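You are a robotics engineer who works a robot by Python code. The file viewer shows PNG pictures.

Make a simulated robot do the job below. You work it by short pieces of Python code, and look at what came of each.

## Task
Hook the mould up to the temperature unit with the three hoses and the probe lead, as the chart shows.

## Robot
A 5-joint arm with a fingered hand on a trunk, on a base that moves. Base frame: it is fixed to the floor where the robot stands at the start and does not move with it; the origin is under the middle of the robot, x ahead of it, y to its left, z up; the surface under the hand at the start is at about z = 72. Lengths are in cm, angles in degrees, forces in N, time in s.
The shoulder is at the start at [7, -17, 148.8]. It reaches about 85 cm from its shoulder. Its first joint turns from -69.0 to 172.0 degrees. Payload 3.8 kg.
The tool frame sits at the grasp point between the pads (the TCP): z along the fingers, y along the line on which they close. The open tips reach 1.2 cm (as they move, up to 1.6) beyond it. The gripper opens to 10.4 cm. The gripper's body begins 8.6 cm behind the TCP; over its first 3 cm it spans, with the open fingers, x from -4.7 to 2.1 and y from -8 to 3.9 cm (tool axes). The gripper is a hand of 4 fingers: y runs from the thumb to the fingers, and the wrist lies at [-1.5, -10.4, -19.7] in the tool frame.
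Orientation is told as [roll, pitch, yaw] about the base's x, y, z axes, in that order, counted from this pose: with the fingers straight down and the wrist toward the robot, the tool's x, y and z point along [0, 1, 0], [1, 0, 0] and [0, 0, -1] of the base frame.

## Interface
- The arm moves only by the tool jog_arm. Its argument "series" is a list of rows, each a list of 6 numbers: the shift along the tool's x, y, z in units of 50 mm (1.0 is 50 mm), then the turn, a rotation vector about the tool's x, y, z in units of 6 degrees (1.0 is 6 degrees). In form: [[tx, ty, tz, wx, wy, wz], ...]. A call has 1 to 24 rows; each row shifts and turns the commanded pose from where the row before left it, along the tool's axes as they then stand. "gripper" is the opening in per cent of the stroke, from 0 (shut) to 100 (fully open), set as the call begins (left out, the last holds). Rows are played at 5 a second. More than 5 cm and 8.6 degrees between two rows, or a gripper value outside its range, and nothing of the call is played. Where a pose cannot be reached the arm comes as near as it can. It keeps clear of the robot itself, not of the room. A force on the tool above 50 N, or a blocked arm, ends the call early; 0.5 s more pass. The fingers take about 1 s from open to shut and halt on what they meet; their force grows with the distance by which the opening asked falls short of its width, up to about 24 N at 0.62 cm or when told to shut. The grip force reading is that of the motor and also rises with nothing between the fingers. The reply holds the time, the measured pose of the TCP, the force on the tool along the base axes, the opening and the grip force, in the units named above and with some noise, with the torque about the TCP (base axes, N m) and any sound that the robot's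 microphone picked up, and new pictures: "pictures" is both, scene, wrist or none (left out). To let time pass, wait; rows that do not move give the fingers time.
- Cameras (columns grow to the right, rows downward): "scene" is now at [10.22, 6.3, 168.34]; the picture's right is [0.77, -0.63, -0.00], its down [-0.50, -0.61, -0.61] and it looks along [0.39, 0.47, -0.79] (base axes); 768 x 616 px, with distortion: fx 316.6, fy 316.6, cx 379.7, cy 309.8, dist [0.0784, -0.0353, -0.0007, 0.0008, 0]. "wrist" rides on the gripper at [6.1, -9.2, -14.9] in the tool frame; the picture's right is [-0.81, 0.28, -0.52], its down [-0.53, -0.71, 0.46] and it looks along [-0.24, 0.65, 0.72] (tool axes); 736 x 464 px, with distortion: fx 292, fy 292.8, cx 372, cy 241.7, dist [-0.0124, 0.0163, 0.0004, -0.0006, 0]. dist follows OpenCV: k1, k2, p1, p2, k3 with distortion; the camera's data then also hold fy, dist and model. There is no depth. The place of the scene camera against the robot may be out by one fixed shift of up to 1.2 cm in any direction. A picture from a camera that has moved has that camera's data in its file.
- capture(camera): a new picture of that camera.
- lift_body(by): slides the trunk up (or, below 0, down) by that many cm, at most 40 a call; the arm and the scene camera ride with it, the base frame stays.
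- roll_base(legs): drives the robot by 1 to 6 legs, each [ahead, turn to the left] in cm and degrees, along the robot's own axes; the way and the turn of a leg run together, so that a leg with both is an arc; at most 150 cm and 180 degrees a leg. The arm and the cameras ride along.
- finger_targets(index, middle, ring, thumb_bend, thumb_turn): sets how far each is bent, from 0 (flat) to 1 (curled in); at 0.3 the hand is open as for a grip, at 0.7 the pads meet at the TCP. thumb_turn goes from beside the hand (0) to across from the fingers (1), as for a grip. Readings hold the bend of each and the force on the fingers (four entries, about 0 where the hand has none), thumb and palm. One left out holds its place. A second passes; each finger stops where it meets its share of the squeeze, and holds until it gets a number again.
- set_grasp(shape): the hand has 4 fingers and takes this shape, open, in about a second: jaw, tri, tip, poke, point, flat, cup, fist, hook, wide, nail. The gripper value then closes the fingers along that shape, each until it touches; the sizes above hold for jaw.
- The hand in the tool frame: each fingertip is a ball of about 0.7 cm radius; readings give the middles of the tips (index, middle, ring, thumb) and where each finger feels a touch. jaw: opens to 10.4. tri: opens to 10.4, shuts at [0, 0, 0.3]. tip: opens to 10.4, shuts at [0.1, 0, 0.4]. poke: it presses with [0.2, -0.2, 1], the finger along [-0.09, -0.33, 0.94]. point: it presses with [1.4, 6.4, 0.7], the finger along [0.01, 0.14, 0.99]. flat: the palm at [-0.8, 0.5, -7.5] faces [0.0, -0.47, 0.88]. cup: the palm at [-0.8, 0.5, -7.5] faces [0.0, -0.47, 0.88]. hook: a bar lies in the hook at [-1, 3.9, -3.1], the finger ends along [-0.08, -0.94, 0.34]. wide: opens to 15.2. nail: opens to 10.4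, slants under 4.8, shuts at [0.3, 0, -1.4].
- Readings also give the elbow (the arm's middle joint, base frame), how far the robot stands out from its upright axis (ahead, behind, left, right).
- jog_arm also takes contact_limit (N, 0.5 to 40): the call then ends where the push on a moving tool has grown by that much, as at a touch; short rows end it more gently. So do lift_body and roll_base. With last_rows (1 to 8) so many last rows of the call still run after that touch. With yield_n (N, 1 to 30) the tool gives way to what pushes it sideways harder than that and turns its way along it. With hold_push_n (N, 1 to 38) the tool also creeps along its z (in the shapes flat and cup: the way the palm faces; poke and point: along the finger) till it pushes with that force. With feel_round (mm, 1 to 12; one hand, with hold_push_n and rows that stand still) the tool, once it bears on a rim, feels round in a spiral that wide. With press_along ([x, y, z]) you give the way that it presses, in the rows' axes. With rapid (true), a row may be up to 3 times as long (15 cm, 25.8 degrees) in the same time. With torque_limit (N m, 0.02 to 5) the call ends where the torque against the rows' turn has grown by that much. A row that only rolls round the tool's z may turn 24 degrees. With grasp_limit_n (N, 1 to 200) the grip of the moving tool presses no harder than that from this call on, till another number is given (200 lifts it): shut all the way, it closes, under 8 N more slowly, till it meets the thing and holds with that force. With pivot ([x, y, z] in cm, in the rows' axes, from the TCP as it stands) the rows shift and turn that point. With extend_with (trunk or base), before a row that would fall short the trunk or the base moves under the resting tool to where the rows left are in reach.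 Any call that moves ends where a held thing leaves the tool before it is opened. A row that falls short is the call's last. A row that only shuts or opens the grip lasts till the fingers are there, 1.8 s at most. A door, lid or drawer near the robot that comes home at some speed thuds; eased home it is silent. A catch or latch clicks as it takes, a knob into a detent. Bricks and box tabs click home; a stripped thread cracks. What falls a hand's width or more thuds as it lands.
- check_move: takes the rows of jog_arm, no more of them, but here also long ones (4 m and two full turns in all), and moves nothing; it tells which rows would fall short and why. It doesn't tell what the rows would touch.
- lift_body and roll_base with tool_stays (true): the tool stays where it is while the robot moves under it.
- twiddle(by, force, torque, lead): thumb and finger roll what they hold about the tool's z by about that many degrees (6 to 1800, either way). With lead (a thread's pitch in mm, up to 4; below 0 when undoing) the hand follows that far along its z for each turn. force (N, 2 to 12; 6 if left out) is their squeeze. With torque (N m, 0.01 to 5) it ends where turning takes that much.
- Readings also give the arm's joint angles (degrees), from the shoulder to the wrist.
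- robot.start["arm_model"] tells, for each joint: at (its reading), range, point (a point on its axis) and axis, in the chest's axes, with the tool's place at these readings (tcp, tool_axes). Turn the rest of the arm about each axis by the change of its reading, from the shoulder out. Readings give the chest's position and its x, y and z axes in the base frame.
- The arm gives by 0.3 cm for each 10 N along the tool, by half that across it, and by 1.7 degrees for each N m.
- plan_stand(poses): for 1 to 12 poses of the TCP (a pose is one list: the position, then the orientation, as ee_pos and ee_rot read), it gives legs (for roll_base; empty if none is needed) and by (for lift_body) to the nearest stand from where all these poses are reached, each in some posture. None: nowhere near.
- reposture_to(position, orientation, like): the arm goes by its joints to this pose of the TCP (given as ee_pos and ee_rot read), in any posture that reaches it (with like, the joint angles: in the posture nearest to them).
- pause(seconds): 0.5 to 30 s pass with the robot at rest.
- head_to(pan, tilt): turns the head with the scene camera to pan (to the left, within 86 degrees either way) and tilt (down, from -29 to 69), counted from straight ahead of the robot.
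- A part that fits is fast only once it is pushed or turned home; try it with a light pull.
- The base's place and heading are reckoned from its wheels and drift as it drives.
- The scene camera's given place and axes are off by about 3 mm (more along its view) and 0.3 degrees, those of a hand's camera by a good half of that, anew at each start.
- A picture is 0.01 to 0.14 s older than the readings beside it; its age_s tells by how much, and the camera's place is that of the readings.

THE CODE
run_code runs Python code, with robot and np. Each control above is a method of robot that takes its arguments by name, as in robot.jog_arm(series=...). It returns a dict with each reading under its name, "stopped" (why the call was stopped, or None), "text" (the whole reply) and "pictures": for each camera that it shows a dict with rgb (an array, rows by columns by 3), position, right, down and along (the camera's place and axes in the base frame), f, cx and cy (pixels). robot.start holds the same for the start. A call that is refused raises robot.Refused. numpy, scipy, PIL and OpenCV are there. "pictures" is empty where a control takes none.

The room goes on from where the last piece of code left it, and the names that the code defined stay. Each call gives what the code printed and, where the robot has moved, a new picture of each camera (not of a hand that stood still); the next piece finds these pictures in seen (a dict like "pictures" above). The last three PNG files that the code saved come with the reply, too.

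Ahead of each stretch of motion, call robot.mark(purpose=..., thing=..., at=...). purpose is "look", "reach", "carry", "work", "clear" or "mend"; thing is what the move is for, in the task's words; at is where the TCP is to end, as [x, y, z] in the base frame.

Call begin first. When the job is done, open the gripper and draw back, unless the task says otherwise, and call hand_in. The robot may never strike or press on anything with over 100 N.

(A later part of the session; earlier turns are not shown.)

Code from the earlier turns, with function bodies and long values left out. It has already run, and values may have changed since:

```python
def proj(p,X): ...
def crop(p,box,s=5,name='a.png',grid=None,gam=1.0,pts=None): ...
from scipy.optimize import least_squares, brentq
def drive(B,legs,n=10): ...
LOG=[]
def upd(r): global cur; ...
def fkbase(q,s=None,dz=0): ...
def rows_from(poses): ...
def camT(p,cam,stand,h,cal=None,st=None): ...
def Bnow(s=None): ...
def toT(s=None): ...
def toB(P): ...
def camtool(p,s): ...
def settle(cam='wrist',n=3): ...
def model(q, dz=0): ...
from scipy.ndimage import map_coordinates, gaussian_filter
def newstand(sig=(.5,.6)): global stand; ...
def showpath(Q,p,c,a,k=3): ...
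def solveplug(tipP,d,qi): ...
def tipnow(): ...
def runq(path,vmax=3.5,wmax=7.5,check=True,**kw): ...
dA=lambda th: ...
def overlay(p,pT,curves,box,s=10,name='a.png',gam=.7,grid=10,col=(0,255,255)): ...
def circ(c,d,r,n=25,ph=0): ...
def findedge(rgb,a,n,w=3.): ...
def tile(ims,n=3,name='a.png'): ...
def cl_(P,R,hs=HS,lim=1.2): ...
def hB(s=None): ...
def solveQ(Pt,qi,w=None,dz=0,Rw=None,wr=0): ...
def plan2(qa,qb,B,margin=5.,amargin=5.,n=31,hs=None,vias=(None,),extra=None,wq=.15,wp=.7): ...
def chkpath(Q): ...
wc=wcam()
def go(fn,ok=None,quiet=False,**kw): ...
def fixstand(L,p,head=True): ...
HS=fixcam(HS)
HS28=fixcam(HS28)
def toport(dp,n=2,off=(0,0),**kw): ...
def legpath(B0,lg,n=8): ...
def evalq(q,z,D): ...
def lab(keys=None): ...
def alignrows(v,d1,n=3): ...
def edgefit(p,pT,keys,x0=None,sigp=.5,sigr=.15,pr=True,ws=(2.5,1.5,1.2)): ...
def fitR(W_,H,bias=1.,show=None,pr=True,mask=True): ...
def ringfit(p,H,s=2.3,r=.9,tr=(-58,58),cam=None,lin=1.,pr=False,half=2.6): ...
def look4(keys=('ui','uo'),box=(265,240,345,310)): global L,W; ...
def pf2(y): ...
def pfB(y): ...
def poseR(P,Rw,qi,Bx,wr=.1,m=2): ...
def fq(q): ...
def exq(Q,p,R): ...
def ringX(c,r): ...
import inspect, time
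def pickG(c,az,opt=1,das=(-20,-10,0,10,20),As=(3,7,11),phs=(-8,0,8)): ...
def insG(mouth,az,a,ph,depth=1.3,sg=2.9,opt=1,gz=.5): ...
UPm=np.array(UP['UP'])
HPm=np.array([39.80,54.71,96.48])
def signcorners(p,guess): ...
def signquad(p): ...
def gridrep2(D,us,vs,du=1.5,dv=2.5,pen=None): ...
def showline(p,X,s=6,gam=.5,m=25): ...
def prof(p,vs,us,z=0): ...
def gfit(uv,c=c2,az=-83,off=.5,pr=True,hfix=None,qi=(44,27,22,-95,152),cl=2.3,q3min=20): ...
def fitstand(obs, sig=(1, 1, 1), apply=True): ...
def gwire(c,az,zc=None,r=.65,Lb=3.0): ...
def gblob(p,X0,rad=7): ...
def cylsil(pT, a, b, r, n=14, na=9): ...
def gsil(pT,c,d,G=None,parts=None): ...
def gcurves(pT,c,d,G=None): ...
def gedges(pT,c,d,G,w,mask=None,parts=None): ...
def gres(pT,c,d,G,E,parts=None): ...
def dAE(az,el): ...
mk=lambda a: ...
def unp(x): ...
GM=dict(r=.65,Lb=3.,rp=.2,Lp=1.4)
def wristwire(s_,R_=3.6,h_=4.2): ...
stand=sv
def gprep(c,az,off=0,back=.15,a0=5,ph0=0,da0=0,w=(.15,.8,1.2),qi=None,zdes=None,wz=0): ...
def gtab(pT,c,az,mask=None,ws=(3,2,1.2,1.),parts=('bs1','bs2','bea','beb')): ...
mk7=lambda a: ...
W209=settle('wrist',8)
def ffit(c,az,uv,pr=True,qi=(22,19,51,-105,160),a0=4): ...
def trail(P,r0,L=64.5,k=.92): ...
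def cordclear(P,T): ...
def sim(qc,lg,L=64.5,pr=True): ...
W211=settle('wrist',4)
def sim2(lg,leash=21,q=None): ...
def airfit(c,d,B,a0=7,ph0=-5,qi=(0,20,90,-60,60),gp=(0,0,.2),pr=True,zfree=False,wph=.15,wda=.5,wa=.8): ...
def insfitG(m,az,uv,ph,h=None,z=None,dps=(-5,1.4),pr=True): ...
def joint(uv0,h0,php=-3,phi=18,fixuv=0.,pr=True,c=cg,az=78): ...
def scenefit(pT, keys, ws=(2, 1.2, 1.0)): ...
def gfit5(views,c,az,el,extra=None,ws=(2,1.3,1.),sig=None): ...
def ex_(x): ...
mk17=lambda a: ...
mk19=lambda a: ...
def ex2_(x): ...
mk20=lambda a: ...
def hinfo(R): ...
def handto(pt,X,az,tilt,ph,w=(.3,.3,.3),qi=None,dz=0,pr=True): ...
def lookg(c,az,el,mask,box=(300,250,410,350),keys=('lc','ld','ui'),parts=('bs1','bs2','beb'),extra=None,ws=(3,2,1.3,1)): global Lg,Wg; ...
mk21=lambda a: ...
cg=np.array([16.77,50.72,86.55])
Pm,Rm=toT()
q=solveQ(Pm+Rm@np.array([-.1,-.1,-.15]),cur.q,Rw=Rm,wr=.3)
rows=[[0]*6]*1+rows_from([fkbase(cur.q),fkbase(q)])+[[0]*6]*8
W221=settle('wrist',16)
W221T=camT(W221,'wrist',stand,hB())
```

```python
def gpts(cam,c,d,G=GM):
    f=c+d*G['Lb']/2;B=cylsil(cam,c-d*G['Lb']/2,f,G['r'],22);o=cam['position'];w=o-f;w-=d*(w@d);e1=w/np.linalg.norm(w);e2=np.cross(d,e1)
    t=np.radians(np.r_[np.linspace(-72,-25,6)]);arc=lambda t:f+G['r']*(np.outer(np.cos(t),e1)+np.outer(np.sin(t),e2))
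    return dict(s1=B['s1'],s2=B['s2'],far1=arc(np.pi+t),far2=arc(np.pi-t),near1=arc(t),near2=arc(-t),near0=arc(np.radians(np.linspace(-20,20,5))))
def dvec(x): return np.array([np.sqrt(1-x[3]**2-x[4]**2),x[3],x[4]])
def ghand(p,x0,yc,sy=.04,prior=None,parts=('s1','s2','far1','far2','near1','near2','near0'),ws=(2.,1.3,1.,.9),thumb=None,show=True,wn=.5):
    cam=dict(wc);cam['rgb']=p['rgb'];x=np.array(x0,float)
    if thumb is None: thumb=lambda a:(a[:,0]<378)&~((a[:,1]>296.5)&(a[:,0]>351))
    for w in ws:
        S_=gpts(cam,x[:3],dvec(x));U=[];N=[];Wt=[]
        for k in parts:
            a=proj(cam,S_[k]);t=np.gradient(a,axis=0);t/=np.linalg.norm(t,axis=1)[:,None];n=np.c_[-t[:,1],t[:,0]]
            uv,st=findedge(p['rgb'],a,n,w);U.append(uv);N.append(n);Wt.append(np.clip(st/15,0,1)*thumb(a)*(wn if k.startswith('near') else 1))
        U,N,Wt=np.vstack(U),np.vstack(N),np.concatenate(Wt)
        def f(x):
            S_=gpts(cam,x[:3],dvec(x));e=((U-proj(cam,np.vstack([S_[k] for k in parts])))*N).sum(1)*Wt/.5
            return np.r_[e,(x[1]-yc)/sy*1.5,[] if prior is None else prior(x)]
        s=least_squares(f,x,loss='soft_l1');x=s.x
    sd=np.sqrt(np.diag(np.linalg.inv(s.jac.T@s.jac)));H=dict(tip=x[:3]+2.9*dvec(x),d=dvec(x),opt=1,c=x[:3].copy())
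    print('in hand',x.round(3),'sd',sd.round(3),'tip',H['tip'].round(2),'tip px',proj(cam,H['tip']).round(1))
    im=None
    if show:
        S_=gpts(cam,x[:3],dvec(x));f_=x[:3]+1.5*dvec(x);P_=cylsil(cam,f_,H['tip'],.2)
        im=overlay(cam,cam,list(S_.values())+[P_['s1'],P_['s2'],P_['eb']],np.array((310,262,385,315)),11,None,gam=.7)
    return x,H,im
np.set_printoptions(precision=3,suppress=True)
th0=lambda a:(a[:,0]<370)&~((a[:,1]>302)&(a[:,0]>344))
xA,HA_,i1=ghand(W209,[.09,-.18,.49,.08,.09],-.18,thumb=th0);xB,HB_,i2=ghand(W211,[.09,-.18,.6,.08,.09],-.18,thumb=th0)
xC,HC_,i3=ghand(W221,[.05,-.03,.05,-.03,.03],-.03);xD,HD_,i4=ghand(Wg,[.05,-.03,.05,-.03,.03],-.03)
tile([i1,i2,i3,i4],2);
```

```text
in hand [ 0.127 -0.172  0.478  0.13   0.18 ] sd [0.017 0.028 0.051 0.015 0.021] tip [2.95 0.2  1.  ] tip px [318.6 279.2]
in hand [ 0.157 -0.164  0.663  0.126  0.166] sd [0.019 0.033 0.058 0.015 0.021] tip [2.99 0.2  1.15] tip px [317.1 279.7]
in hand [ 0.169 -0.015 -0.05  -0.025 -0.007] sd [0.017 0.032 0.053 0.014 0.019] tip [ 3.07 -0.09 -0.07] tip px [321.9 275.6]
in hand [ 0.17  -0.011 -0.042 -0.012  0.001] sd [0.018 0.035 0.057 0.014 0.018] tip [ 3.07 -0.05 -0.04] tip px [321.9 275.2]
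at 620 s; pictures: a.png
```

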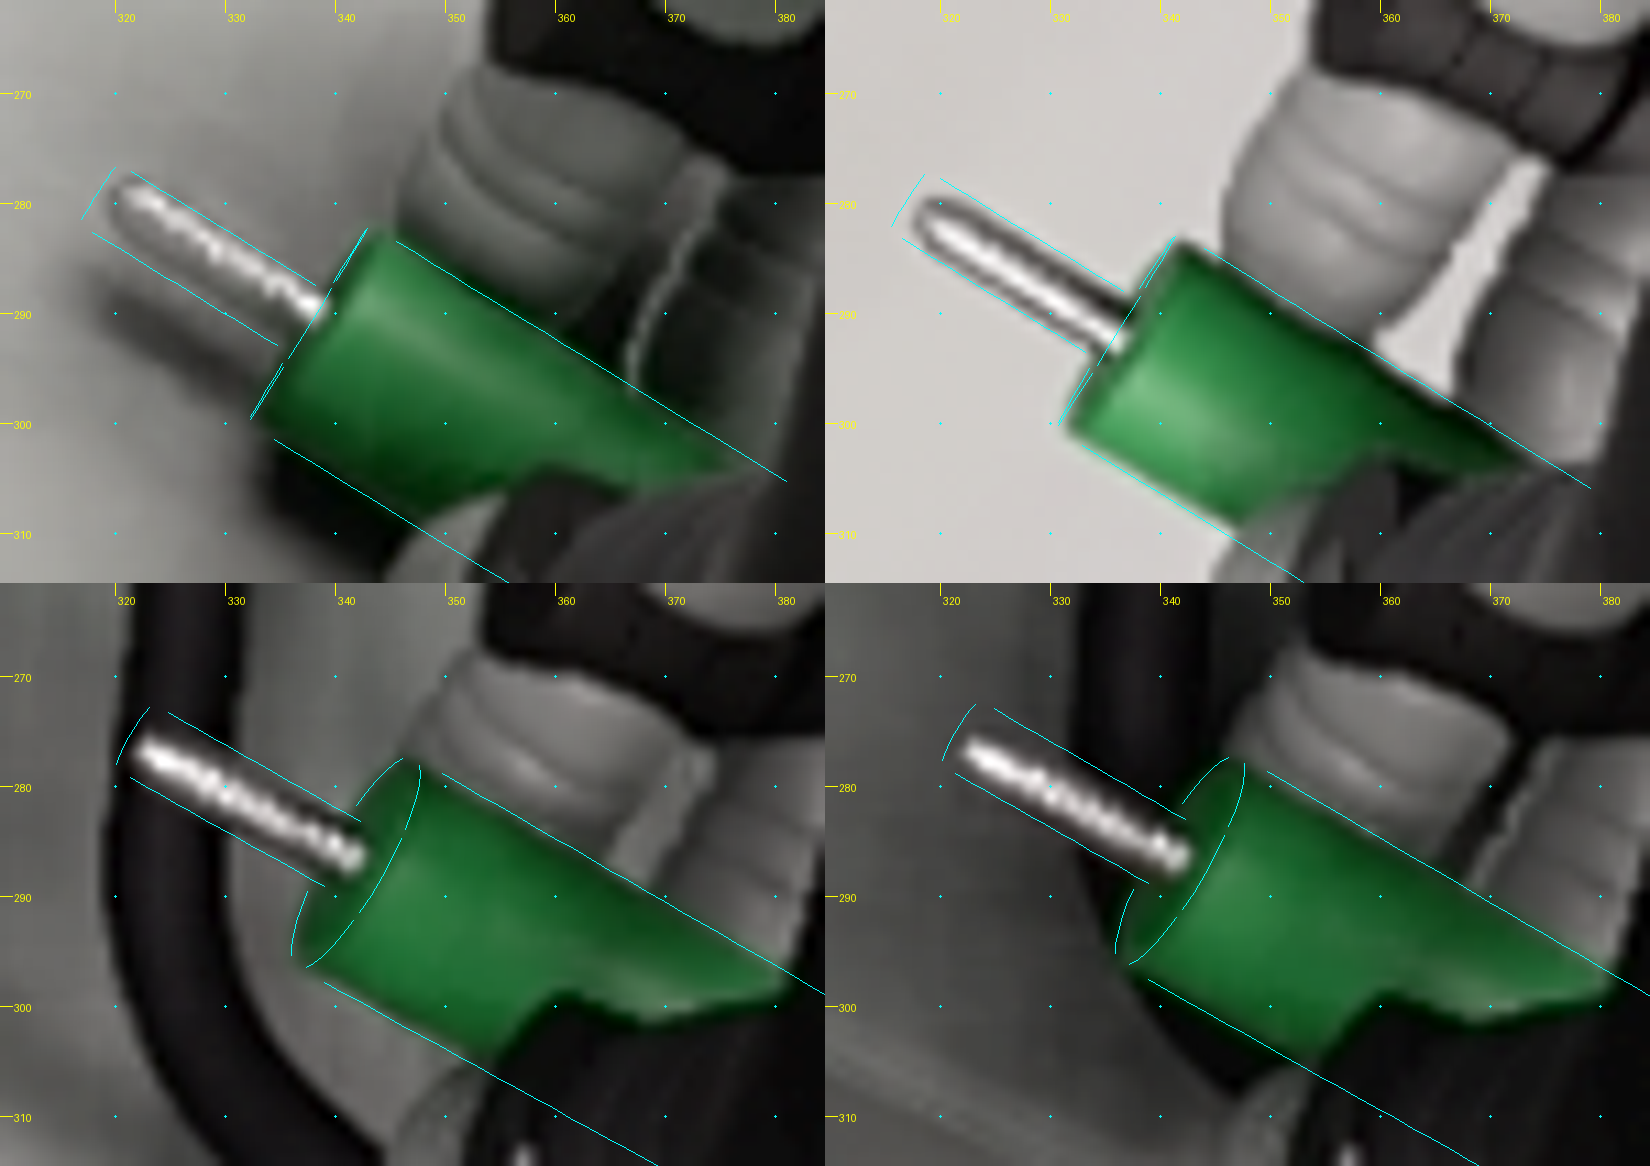

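```python
xC=np.array([.17,-.015,-.05,-.03,-.01]);HELD=dict(tip=xC[:3]+2.9*dvec(xC),d=dvec(xC),opt=1)
Bj=Bnow();print(Bj)
def heldHS():
    if not HELD: return HS
    return np.vstack([HS28,[np.r_[HELD['tip']-HELD['d']*s,r] for s,r in((.2,.2),(2.,.7),(3.7,.7),(5.2,.4))]])
for z in(None,141,143,145): x=insfitG(HPm,0,Bj[:2],20,h=Bj[3],z=z,dps=(-5,0,1.5))
```

```text
[-35.376  35.4   132.63   60.925]
[-35.4  35.4] z 136.6 h 60.9 [([43.0, 31.0, 49.0, -115.0, 127.0], 9), ([55.0, 33.0, 26.0, -99.0, 122.0], 15), ([62.0, 35.0, 14.0, -90.0, 120.0], 18)] cost 23.1 {'unit': (1.5, [0.0, -4.4, -5.0]), 'mould': (0.7, [1.1, 2.9, -6.7]), 'probe': (0.6, [0.9, 2.2, 0.4])}
[-35.4  35.4] z 140.1 h 61.0 [([43.0, 30.0, 43.0, -108.0, 128.0], 9), ([59.0, 33.0, 13.0, -87.0, 122.0], 17), ([63.0, 34.0, 4.0, -80.0, 120.0], 20)] cost 175.1 {'mould': (1.2, [1.1, 2.9, -6.7]), 'probe': (0.9, [0.9, 2.2, 0.4])}
[-35.4  35.4] z 141.4 h 61.1 [([43.0, 29.0, 40.0, -105.0, 128.0], 9), ([60.0, 33.0, 7.0, -82.0, 122.0], 18), ([62.0, 34.0, 3.0, -78.0, 120.0], 20)] cost 421.6 {'mould': (1.4, [1.1, 3.3, -5.3]), 'probe': (1.1, [0.9, 2.2, 0.4])}
[-35.4  35.4] z 142.5 h 61.1 [([44.0, 29.0, 37.0, -103.0, 128.0], 10), ([60.0, 33.0, 5.0, -79.0, 122.0], 19), ([61.0, 33.0, 3.0, -76.0, 121.0], 20)] cost 828.7 {'probe': (1.3, [0.9, 2.2, 0.4])}
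at 620 s; pictures: none, as the robot has not moved
```

```python
for lg_ in([6,0],[6,-5],[8,-4],[8,-8],[10,-6],[10,-10]):
    b=drive((Bj[0],Bj[1],Bj[3]),[lg_])[-1];print(lg_,end=' ');x=insfitG(HPm,0,b[:2],20,h=b[2],dps=(-4.5,0,1.6))
Hs=HELD;HELD=dict(tip=np.array([3.0,0,.6]),d=np.array([.998,0,.06]),opt=1)
for uv in((-32,41),(-31,42),(-30,43)):
    insfitG(UPm,1.58,uv,0,dps=(-4,1.5));ffit((30,32),-5,uv,qi=(22,20,50,-95,140),a0=2)
HELD=Hs
```

```text
[6, 0] [-32.5  40.6] z 145.2 h 60.9 [([33.0, 30.0, 48.0, -108.0, 130.0], 3), ([44.0, 32.0, 28.0, -94.0, 125.0], 8), ([50.0, 33.0, 15.0, -86.0, 123.0], 12)] cost 14.0 {'unit': (0.8, [0.0, -4.4, -5.0]), 'mould': (0.6, [1.1, 3.3, -5.3]), 'probe': (0.6, [0.9, 2.2, 0.4])}
[6, -5] [-32.2  40.5] z 145.3 h 55.9 [([34.0, 26.0, 50.0, -106.0, 129.0], 9), ([45.0, 28.0, 30.0, -93.0, 124.0], 13), ([52.0, 29.0, 17.0, -85.0, 122.0], 16)] cost 3.6 {'unit': (1.2, [0.0, -4.4, -5.0]), 'mould': (0.6, [1.1, 3.3, -5.3]), 'probe': (0.6, [0.9, 2.2, 0.4])}
[8, -4] [-31.2  42.3] z 147.6 h 56.9 [([31.0, 26.0, 50.0, -105.0, 130.0], 6), ([41.0, 29.0, 30.0, -92.0, 125.0], 10), ([48.0, 30.0, 18.0, -84.0, 123.0], 13)] cost 5.2 {'unit': (0.9, [0.0, -4.4, -5.0]), 'mould': (0.6, [1.1, 3.3, -5.3]), 'probe': (0.6, [0.9, 2.2, 0.4])}
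[8, -8] [-31.   42.1] z 147.6 h 52.9 [([32.0, 23.0, 52.0, -103.0, 129.0], 11), ([42.0, 25.0, 32.0, -91.0, 124.0], 14), ([49.0, 26.0, 19.0, -83.0, 122.0], 16)] cost 1.0 {'unit': (1.2, [0.0, -4.4, -5.0]), 'mould': (0.6, [1.1, 3.3, -5.3]), 'probe': (0.5, [0.9, 2.2, 0.4])}
[10, -6] [-30.1  43.9] z 147.7 h 54.9 [([27.0, 25.0, 56.0, -107.0, 130.0], 7), ([37.0, 27.0, 39.0, -97.0, 126.0], 9), ([41.0, 28.0, 30.0, -91.0, 124.0], 11)] cost 7.6 {'unit': (0.7, [0.0, -4.4, -5.0]), 'mould': (0.6, [1.1, 3.3, -5.3]), 'probe': (0.6, [0.9, 2.2, 0.4])}
[10, -10] [-29.8  43.7] z 147.7 h 50.9 [([28.0, 22.0, 58.0, -106.0, 128.0], 11), ([38.0, 24.0, 41.0, -96.0, 124.0], 13), ([42.0, 25.0, 32.0, -91.0, 123.0], 15)] cost 2.1 {'unit': (1.1, [0.0, -4.4, -5.0]), 'mould': (0.6, [1.1, 3.3, -5.3]), 'probe': (0.6, [0.9, 2.2, 0.4])}
[-32  41] z 147.6 h 83.7 [([33.0, 19.0, 36.0, -104.0, 158.0], 1), ([42.0, 24.0, 18.0, -90.0, 152.0], 5)] cost 0.3 {'unit': (0.9, [0.4, 0.8, -9.0])}
[30 32] -5 [-32  41] q [ 15.  30.  51. -92. 129.] z 145.0 h 48.5 da 0.0 a 2.0 phi 0.0 arm 8.0 hand 2.5 cost 0.0
[-31  42] z 147.7 h 86.4 [([33.0, 21.0, 34.0, -106.0, 158.0], -4), ([41.0, 25.0, 18.0, -94.0, 153.0], 0)] cost 1.5 {'unit': (0.9, [0.4, 0.8, -9.0])}
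[30 32] -5 [-31  42] q [ 13.  30.  54. -93. 129.] z 145.0 h 47.2 da -0.0 a 2.0 phi -0.0 arm 8.0 hand 2.5 cost 0.0
[-30  43] z 147.7 h 88.7 [([32.0, 21.0, 32.0, -108.0, 159.0], -8), ([39.0, 26.0, 17.0, -96.0, 154.0], -4)] cost 4.5 {'unit': (0.9, [1.1, 3.8, -4.0])}
[30 32] -5 [-30  43] q [ 11.  30.  58. -94. 129.] z 145.0 h 46.1 da 0.0 a 2.0 phi 0.0 arm 8.0 hand 2.5 cost 0.0
at 620 s; pictures: none, as the robot has not moved
```

```python
b=drive((Bj[0],Bj[1],Bj[3]),[[6.5,-9]])[-1];x=insfitG(HPm,0,b[:2],20,h=b[2],dps=(-4.5,0,1.6))
hs=heldHS();Dp=legpath(Bj,[[6.5,-9]]);P,RR,c,a=evalq(cur.q,x[0],Dp);print(c.min(),a.min(),P[-1]);assert c.min()>3
r=go('lift_body',by=round(x[0]-Bj[2],1),quiet=True);print(r['touch'],r['force'])
r=go('roll_base',legs=[[6.5,-9]]);newstand();print(Bnow(),toT()[0])
W222=settle('wrist',12);W222T=camT(W222,'wrist',stand,hB());xE,HE_,i1=ghand(W222,xC,-.03);i1.save('a.png')
```

```text
[-31.8  40.8] z 145.8 h 51.9 [([34.0, 22.0, 52.0, -104.0, 128.0], 13), ([45.0, 24.0, 31.0, -92.0, 123.0], 16), ([52.0, 25.0, 18.0, -83.0, 121.0], 18)] cost 0.7 {'unit': (1.5, [0.0, -4.4, -5.0]), 'mould': (0.6, [1.1, 2.9, -6.7]), 'probe': (0.5, [0.9, 2.2, 0.4])}
6.56914978539731 14.207149256866263 [ 22.505  47.538 102.829]
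[[0.96, 0.52, 0.36], [-0.84, 0.53, 0.3], None, [-0.08, -0.6, 0.29]] [-0.1, -0.5, 0.2]
[roll_base] stopped None; time_s 622.9; ee_pos [13.48, 48.5, 103.03]; ee_rot [-6.6, 5.1, -6.0]; force [0.3, 0.2, -0.7]; torque [0.07, -0.04, 0.03]
finger_gap 0.27; gripper_force 7.9; finger forces [5.2, 5.1, 0.1, 0.0, 9.9, 0.0]
fingertips [[0.96, 0.98, 0.44], [-0.97, 1.12, 0.37], [-2.57, -0.38, -6.57], [0.03, -1.09, 0.45]]
joint angles [-1.8, 32.0, 0.0, 114.1, 0.0, -106.5, 68.6]; chest position [-38.69, 31.83, 145.79]; 
  >> touch: [[0.88, 0.48, 0.27], [-0.97, 0.57, 0.25], -, [0.05, -0.54, 0.17]]
[-32.119  40.326 145.79   51.874] [ 22.222  47.156 103.03 ]
in hand [ 0.193 -0.022 -0.054 -0.01  -0.035] sd [0.017 0.028 0.047 0.014 0.019] tip [ 3.09 -0.05 -0.16] tip px [322.3 274.4]
at 623 s; pictures: scene, wrist, a.png
```

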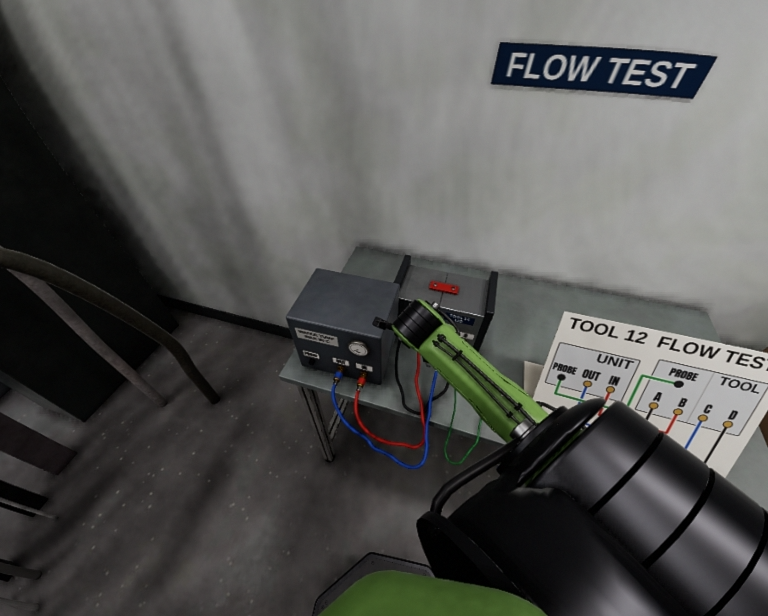

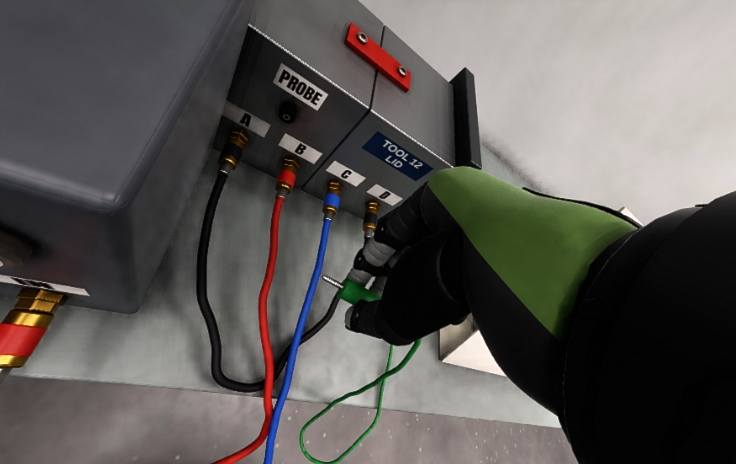

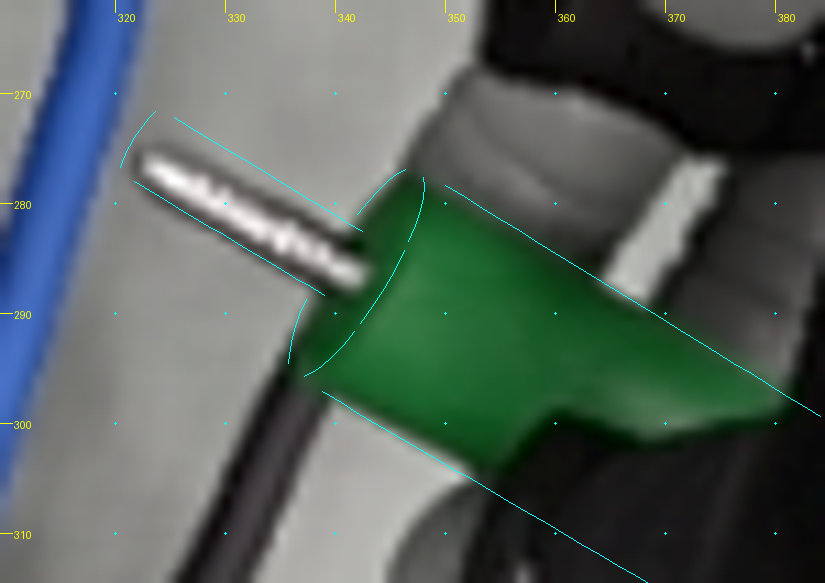

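```python
L222,_=edgefit(W222,W222T,['p','b','lc','ld','t'],ws=(5,3,1.5,1.2),sigp=1.);overlay(L222,L222,lab(['p','b','lc','ld','t'])+[circ(HPm,dA(0),r_) for r_ in(.33,.75)],np.array((220,50,450,220)),4,'b.png')
def pinline(p,x,ss=((1.95,2.25),(2.25,2.5),(2.5,2.72)),pr=False):
    cam=wc;g=p['rgb'].astype(float).mean(2);d=dvec(x);out=[]
    for s0,s1 in ss:
        a=proj(cam,x[:3]+np.outer(np.linspace(s0,s1,12),d));t=a[-1]-a[0];t/=np.linalg.norm(t);n=np.array([-t[1],t[0]]);o=np.arange(-6,6.01,.1)
        P=a[:,None]+n*o[None,:,None];I=map_coordinates(g,[P[...,1],P[...,0]],order=3).mean(0)
        k=np.argmax(I*(abs(o)<2.5));l=k-np.argmin(I[k::-1][:36]);r_=k+np.argmin(I[k:k+36])
        w=np.clip(I[l:r_]-(I[k]+max(I[l],I[r_]))/2,0,None);hc=(w*o[l:r_]).sum()/w.sum()
        out.append(((s0+s1)/2,a.mean(0),n,hc,(o[l]+o[r_])/2,o[r_]-o[l]))
    if pr: print('pin: highlight',[round(o[3],2) for o in out],'rims',[round(o[4],2) for o in out],'width',[round(o[5],1) for o in out])
    return out
def ghand2(p,x0,yc,use='rim',**kw):
    x=np.array(x0,float)
    for it in range(2):
        pl=pinline(p,x,pr=(it==1));pri=lambda x:np.array([((a+n*(rc if use=='rim' else hc))-proj(wc,x[:3]+s_*dvec(x)))@n/.12 for s_,a,n,hc,rc,wd in pl])
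        import io,contextlib
        with contextlib.redirect_stdout(io.StringIO() if it==0 else __import__('sys').stdout): x,H,im=ghand(p,x,yc,prior=pri,show=(it==1),**kw)
    return x,H,im
ims=[]
for W_ in(W221,W222): 
    x_,H_,im=ghand2(W_,xC,-.03);ims.append(im)
xE,HE_=x_,H_
x_,H_,im=ghand2(W211,[.12,-.18,.6,.08,.09],-.18,thumb=th0,parts=('s1','s2','far1','far2'));ims.append(im)
tile(ims,2);
T_=np.array([[t for t in s_.r['touch'] if t is not None] for s_ in LOG[-4:] if s_.r.get('touch') and sum(t is not None for t in s_.r['touch'])==3]);print(T_.mean(0),len(T_))
```

```text
edgefit [ 0.02  0.11 -0.11 -0.18 -0.03  0.33 -0.02] med 0.09 TCP shift [ 0.08  0.1  -0.08] TCP [ 22.83  47.6  102.9 ]
pin: highlight [-0.02, -0.02, -0.07] rims [0.05, -0.1, -0.1] width [4.7, 7.0, 7.0]
in hand [ 0.168 -0.012 -0.051 -0.033 -0.003] sd [0.018 0.034 0.056 0.012 0.019] tip [ 3.07 -0.11 -0.06] tip px [321.7 275.9]
pin: highlight [-0.18, -0.16, -0.18] rims [-0.0, -0.05, -0.1] width [4.2, 4.3, 4.2]
in hand [ 0.194 -0.017 -0.058 -0.028 -0.009] sd [0.018 0.031 0.051 0.012 0.02 ] tip [ 3.09 -0.1  -0.08] tip px [321.5 275.4]
pin: highlight [-0.44, -0.35, -0.28] rims [-0.05, -0.0, -0.05] width [3.9, 4.0, 3.9]
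in hand [ 0.107 -0.163  0.661  0.034  0.028] sd [0.022 0.034 0.059 0.038 0.067] tip [ 3.   -0.06  0.74] tip px [317.8 280.7]
[[ 0.905  0.515  0.268]
 [-0.907  0.58   0.31 ]
 [ 0.    -0.595  0.215]] 4
at 623 s; pictures: b.png, a.png
```

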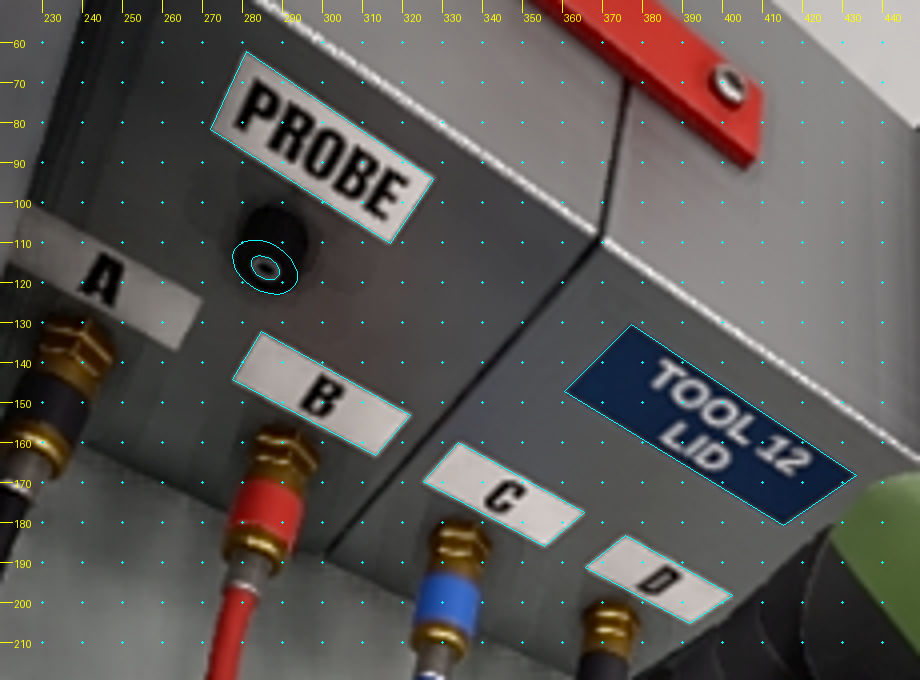

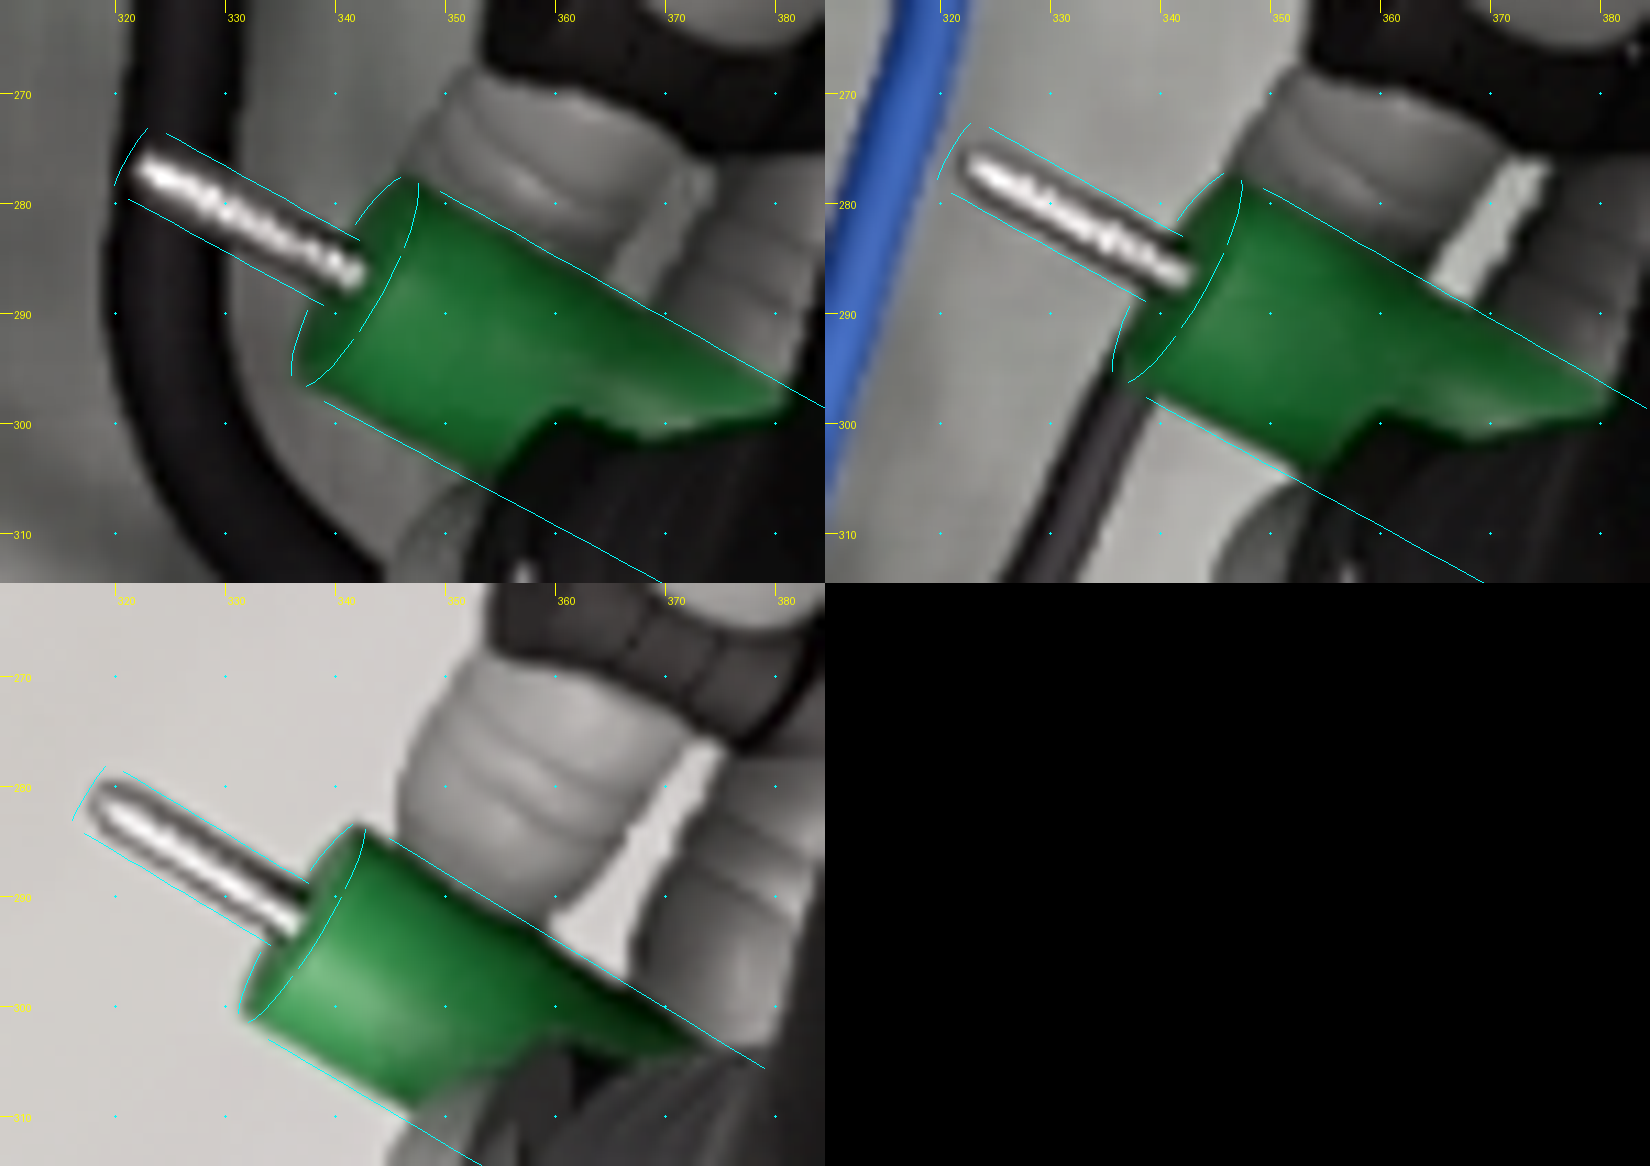

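```python
fixstand(L222,W222,head=True);Bj=Bnow();print(Bj)
xE=np.array([.18,-.022,-.06,-.032,-.012]);HELD=dict(tip=xE[:3]+2.87*dvec(xE),d=dvec(xE),opt=1);print(HELD)
SOCK=HPm.copy();dU=dA(0);lU=dA(90)
for dp in(-4,-2,0,1.4,1.8):
    q,e,ph=solveplug(SOCK+dU*dp,dU,np.array([38,22,45,-100,126.]));P,R=model(q);print(dp,q.round(1),'e %.3f phi %.1f'%(e,ph),cl_(P,R,HS28,2))
qs=solveplug(SOCK-dU*4,dU,np.array([38,22,45,-100,126.]))[0]
Q,p,c,a=plan2(cur.q,qs,Bj,margin=3.5,amargin=4,hs=heldHS());showpath(Q,p,c,a);print(chkpath(Q))
```

```text
stand moved [ 0.13 -0.22 -0.08] turn 0.33
[-31.993  40.109 145.79   52.202]
{'tip': array([ 3.048, -0.114, -0.094]), 'd': array([ 0.999, -0.032, -0.012]), 'opt': 1}
-4 [  34.9   22.5   51.  -104.4  127.8] e 0.000 phi 12.7 {'unit': (0.7, [0.0, -4.4, -5.0])}
-2 [ 39.2  23.4  42.9 -99.6 126.1] e 0.000 phi 13.7 {'unit': (0.9, [0.0, -4.4, -5.0])}
0 [ 44.5  24.4  32.7 -93.4 124.1] e 0.000 phi 15.4 {'unit': (1.1, [0.0, -4.4, -5.0]), 'probe': (1.8, [0.9, 2.2, 0.4])}
1.4 [ 49.8  25.2  22.5 -87.  122.3] e 0.000 phi 17.2 {'unit': (1.3, [0.0, -4.4, -5.0]), 'mould': (0.8, [1.1, 2.9, -6.7]), 'probe': (0.6, [0.9, 2.2, 0.4])}
1.8 [ 51.9  25.5  18.4 -84.3 121.7] e 0.000 phi 18.1 {'unit': (1.4, [0.0, -4.4, -5.0]), 'mould': (0.4, [1.1, 2.9, -6.7]), 'probe': (0.4, [0.9, 2.2, 0.4])}
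    [  -2.   32.  114. -106.   69.] [ 22.2  47.1 103. ] hand 9.4 arm 14.6
    [   2.   31.  109. -107.   74.] [ 23.4  47.8 102.1] hand 8.4 arm 13.0
    [   5.   29.  103. -108.   80.] [ 24.5  48.6 101.3] hand 7.4 arm 11.5
    [   9.   28.   98. -109.   86.] [ 25.7  49.4 100.6] hand 6.5 arm 10.2
    [  12.   27.   92. -109.   92.] [26.8 50.2 99.8] hand 5.6 arm 9.1
    [  16.   26.   85. -109.   97.] [27.8 50.9 99.1] hand 4.7 arm 8.2
    [  20.   25.   79. -109.  103.] [28.8 51.6 98.5] hand 3.9 arm 7.5
    [  23.   25.   72. -109.  109.] [29.7 52.3 97.9] hand 3.1 arm 6.8
    [  27.   24.   65. -108.  115.] [30.6 52.9 97.4] hand 2.4 arm 6.2
    [  31.   23.   58. -106.  122.] [31.4 53.6 96.9] hand 1.8 arm 5.7
    [  35.   23.   51. -104.  128.] [32.1 54.2 96.5] hand 1.2 arm 5.3
every row is in reach
at 623 s; pictures: scene, wrist
```

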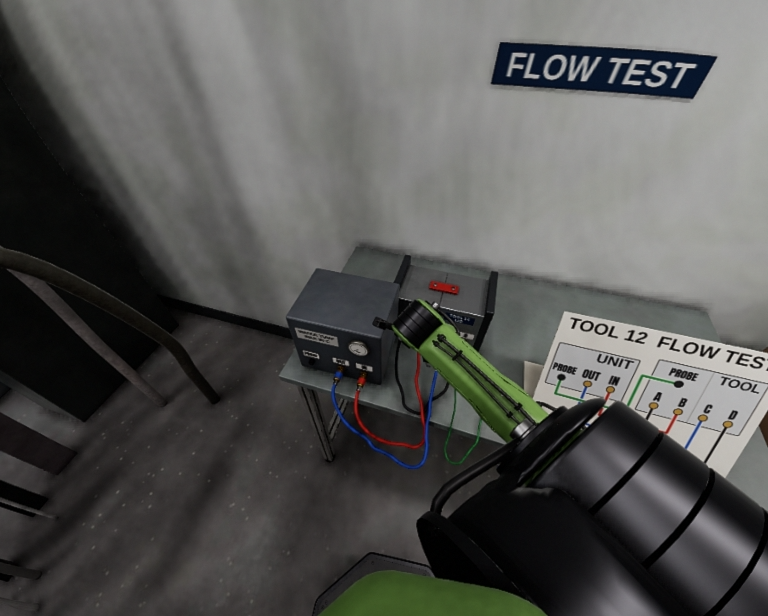

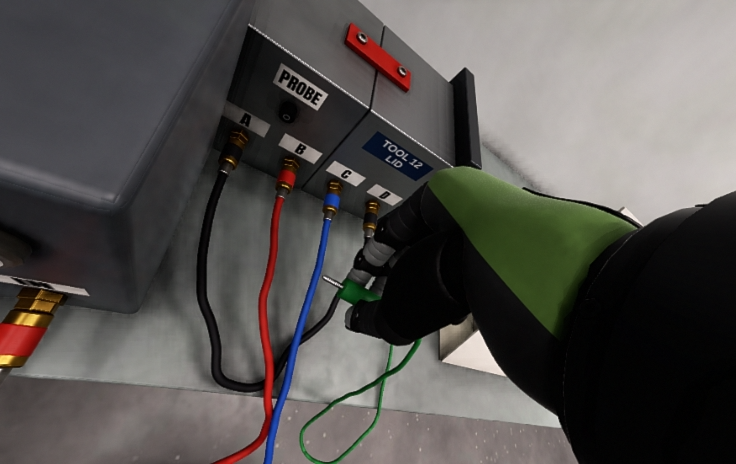

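```python
qs=solveplug(SOCK-dU*4-lU*.3,dU,qs)[0]
Q,p,c,a=plan2(cur.q,qs,Bj,margin=3.5,amargin=4,hs=heldHS())
r=runq(Q,2.5,7.)
W223=settle('wrist',16);W223T=camT(W223,'wrist',stand,hB());L223,_=edgefit(W223,W223T,['p','t','lc'],ws=(3,1.5,1.2))
x_,H_,im=ghand2(W223,xE,-.024)
im2=overlay(L223,L223,lab(['p','b','lc','ld','t'])+[circ(HPm,dA(0),r_) for r_ in(.33,.75)]+[circ(HPm+[1.15,0,0],dA(0),.75)],np.array((200,130,420,330)),4,None,gam=.55);tile([im,im2],2)
print('tip rel',L223['P']+L223['R']@HELD['tip']-SOCK,L223['R']@HELD['d'],'FK',tipnow()[0]-SOCK)
```

```text
rows 13
stopped None; time_s 626.1; ee_pos [22.31, 57.18, 96.49]; ee_rot [-1.2, 12.4, -81.7]; force [-0.7, -0.5, 0.0]; torque [-0.04, 0.0, 0.03]
finger_gap 0.27; gripper_force 7.6; finger forces [5.2, 4.9, 0.1, 0.1, 9.9, 0.0]
fingertips [[0.96, 0.98, 0.44], [-0.97, 1.12, 0.37], [-2.57, -0.38, -6.57], [0.03, -1.09, 0.45]]
joint angles [34.7, 22.7, 0.0, 51.2, 0.0, -104.6, 127.5]; chest position [-38.39, 32.22, 145.77]; 
  >> touch: [[0.89, 0.53, 0.26], [-0.84, 0.6, 0.34], -, [0.03, -0.56, 0.19]]
  >> joints allow a turn about the tool's z of: [0.0, 0.0]
q err [ 0.115 -0.048 -0.132  0.012 -0.212]
edgefit [ 0.13 -0.1  -0.06 -0.    0.02  0.07 -0.12] med 0.17 TCP shift [ 0.13 -0.11 -0.05] TCP [32.79 54.24 96.54]
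pin: highlight [0.16, -0.08, -0.05] rims [-0.0, 0.15, -0.0] width [5.0, 5.7, 5.6]
in hand [ 0.244 -0.022 -0.093  0.108  0.188] sd [0.016 0.026 0.046 0.013 0.02 ] tip [3.07 0.29 0.45] tip px [320.8 273.8]
tip rel [-3.956 -0.45   0.107] [ 1.     0.004 -0.003] FK [-4.086 -0.347  0.16 ]
at 627 s; pictures: scene, wrist, a.png
```

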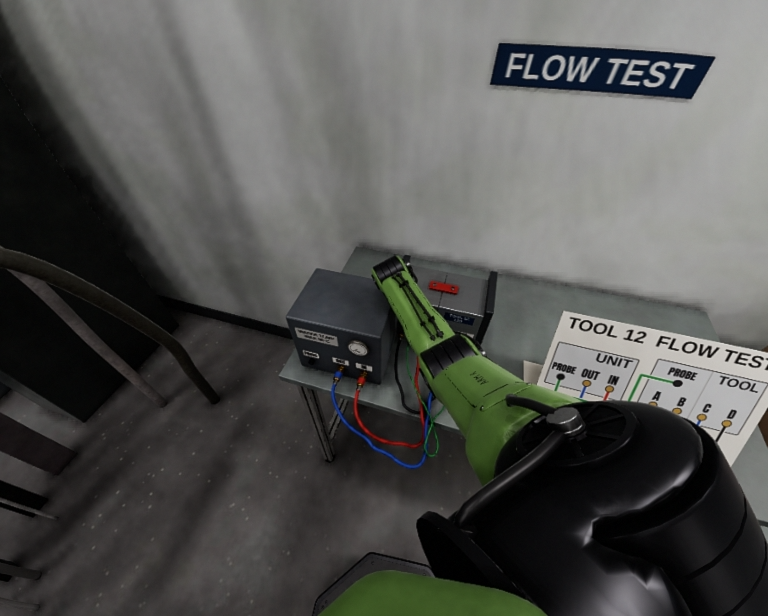

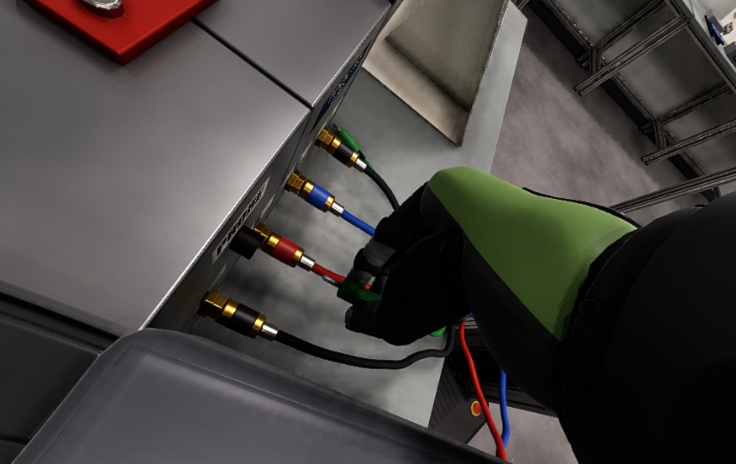

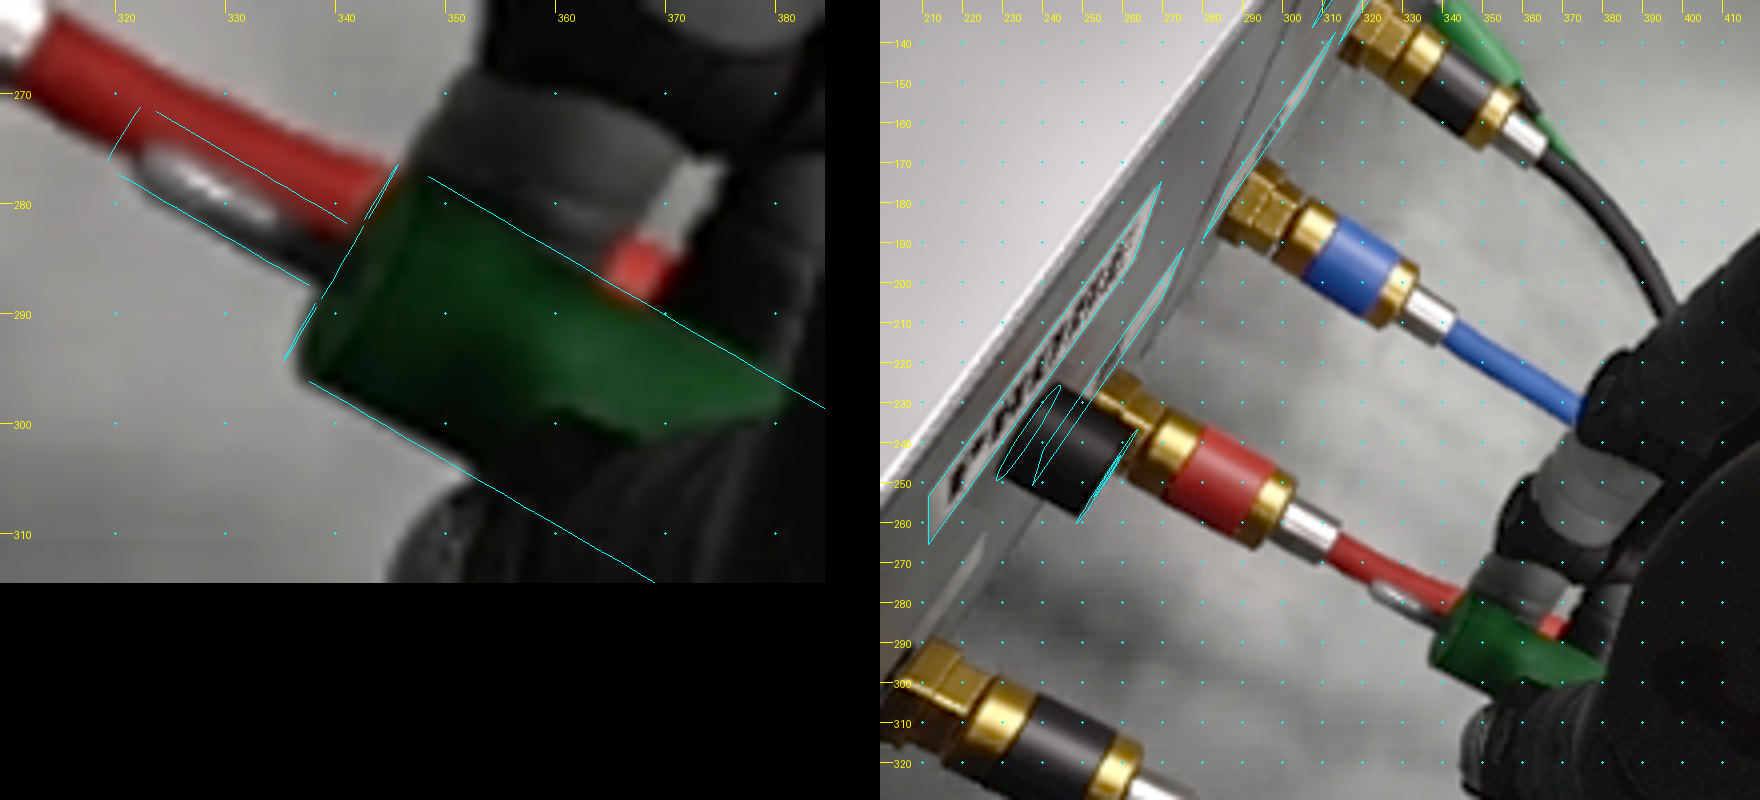

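```python
fixstand(L223,W223,head=False)
def gh_over(W,x,box=(310,262,385,315),s=11):
    cam=dict(wc);cam['rgb']=W['rgb'];S_=gpts(cam,x[:3],dvec(x));f_=x[:3]+1.5*dvec(x);P_=cylsil(cam,f_,x[:3]+2.87*dvec(x),.18)
    return [S_['s1'],S_['s2'],S_['far1'],S_['far2'],P_['s1'],P_['s2'],P_['eb']]
r=toport(-.5,n=4,contact_limit=3)
def sockcurves(L,S=None,d=None):
    S=SOCK if S is None else S;d=dU if d is None else d;C_=cylsil(L,S,S+d*1.15,.75);return [C_['s1'],C_['s2'],circ(S,d,.75),circ(S,d,.33),np.array([S-d*3,S+d*1.15])]
def lookP(keys,x,box=(270,235,385,315),ws=(2,1.3,1.1),sigp=.25):
    global Wp,Lp
    Wp=settle('wrist',16);WT=camT(Wp,'wrist',stand,hB());Lp,_=edgefit(Wp,WT,keys,ws=ws,sigp=sigp) if keys else (WT,0)
    if not keys: Lp['P'],Lp['R']=toT()
    print('tip rel cam',(Lp['P']+Lp['R']@HELD['tip']-SOCK).round(2),'FK',(tipnow()[0]-SOCK).round(2),'dir',(tipnow()[1]-dU).round(3),cur.r.get('touch'))
    cv=sockcurves(Lp)+[Lp['P']+c_@Lp['R'].T for c_ in gh_over(Wp,x)]+(lab(keys) if keys else [])
    tile([overlay(Lp,Lp,cv,np.array(box),8,None,gam=.5),crop(Wp,box,8,None,10,.5)],2)
lookP(None,xE)
```

```text
stand moved [ 0.13 -0.11 -0.05] turn 0.00
tip rel cam [-0.58 -0.08  0.01] FK [-0.58 -0.08  0.01] dir [-0.    -0.003 -0.001] [[0.81, 0.62, 0.26], [-0.84, 0.6, 0.28], None, [0.04, -0.6, 0.24]]
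at 629 s; pictures: scene, wrist, a.png
```

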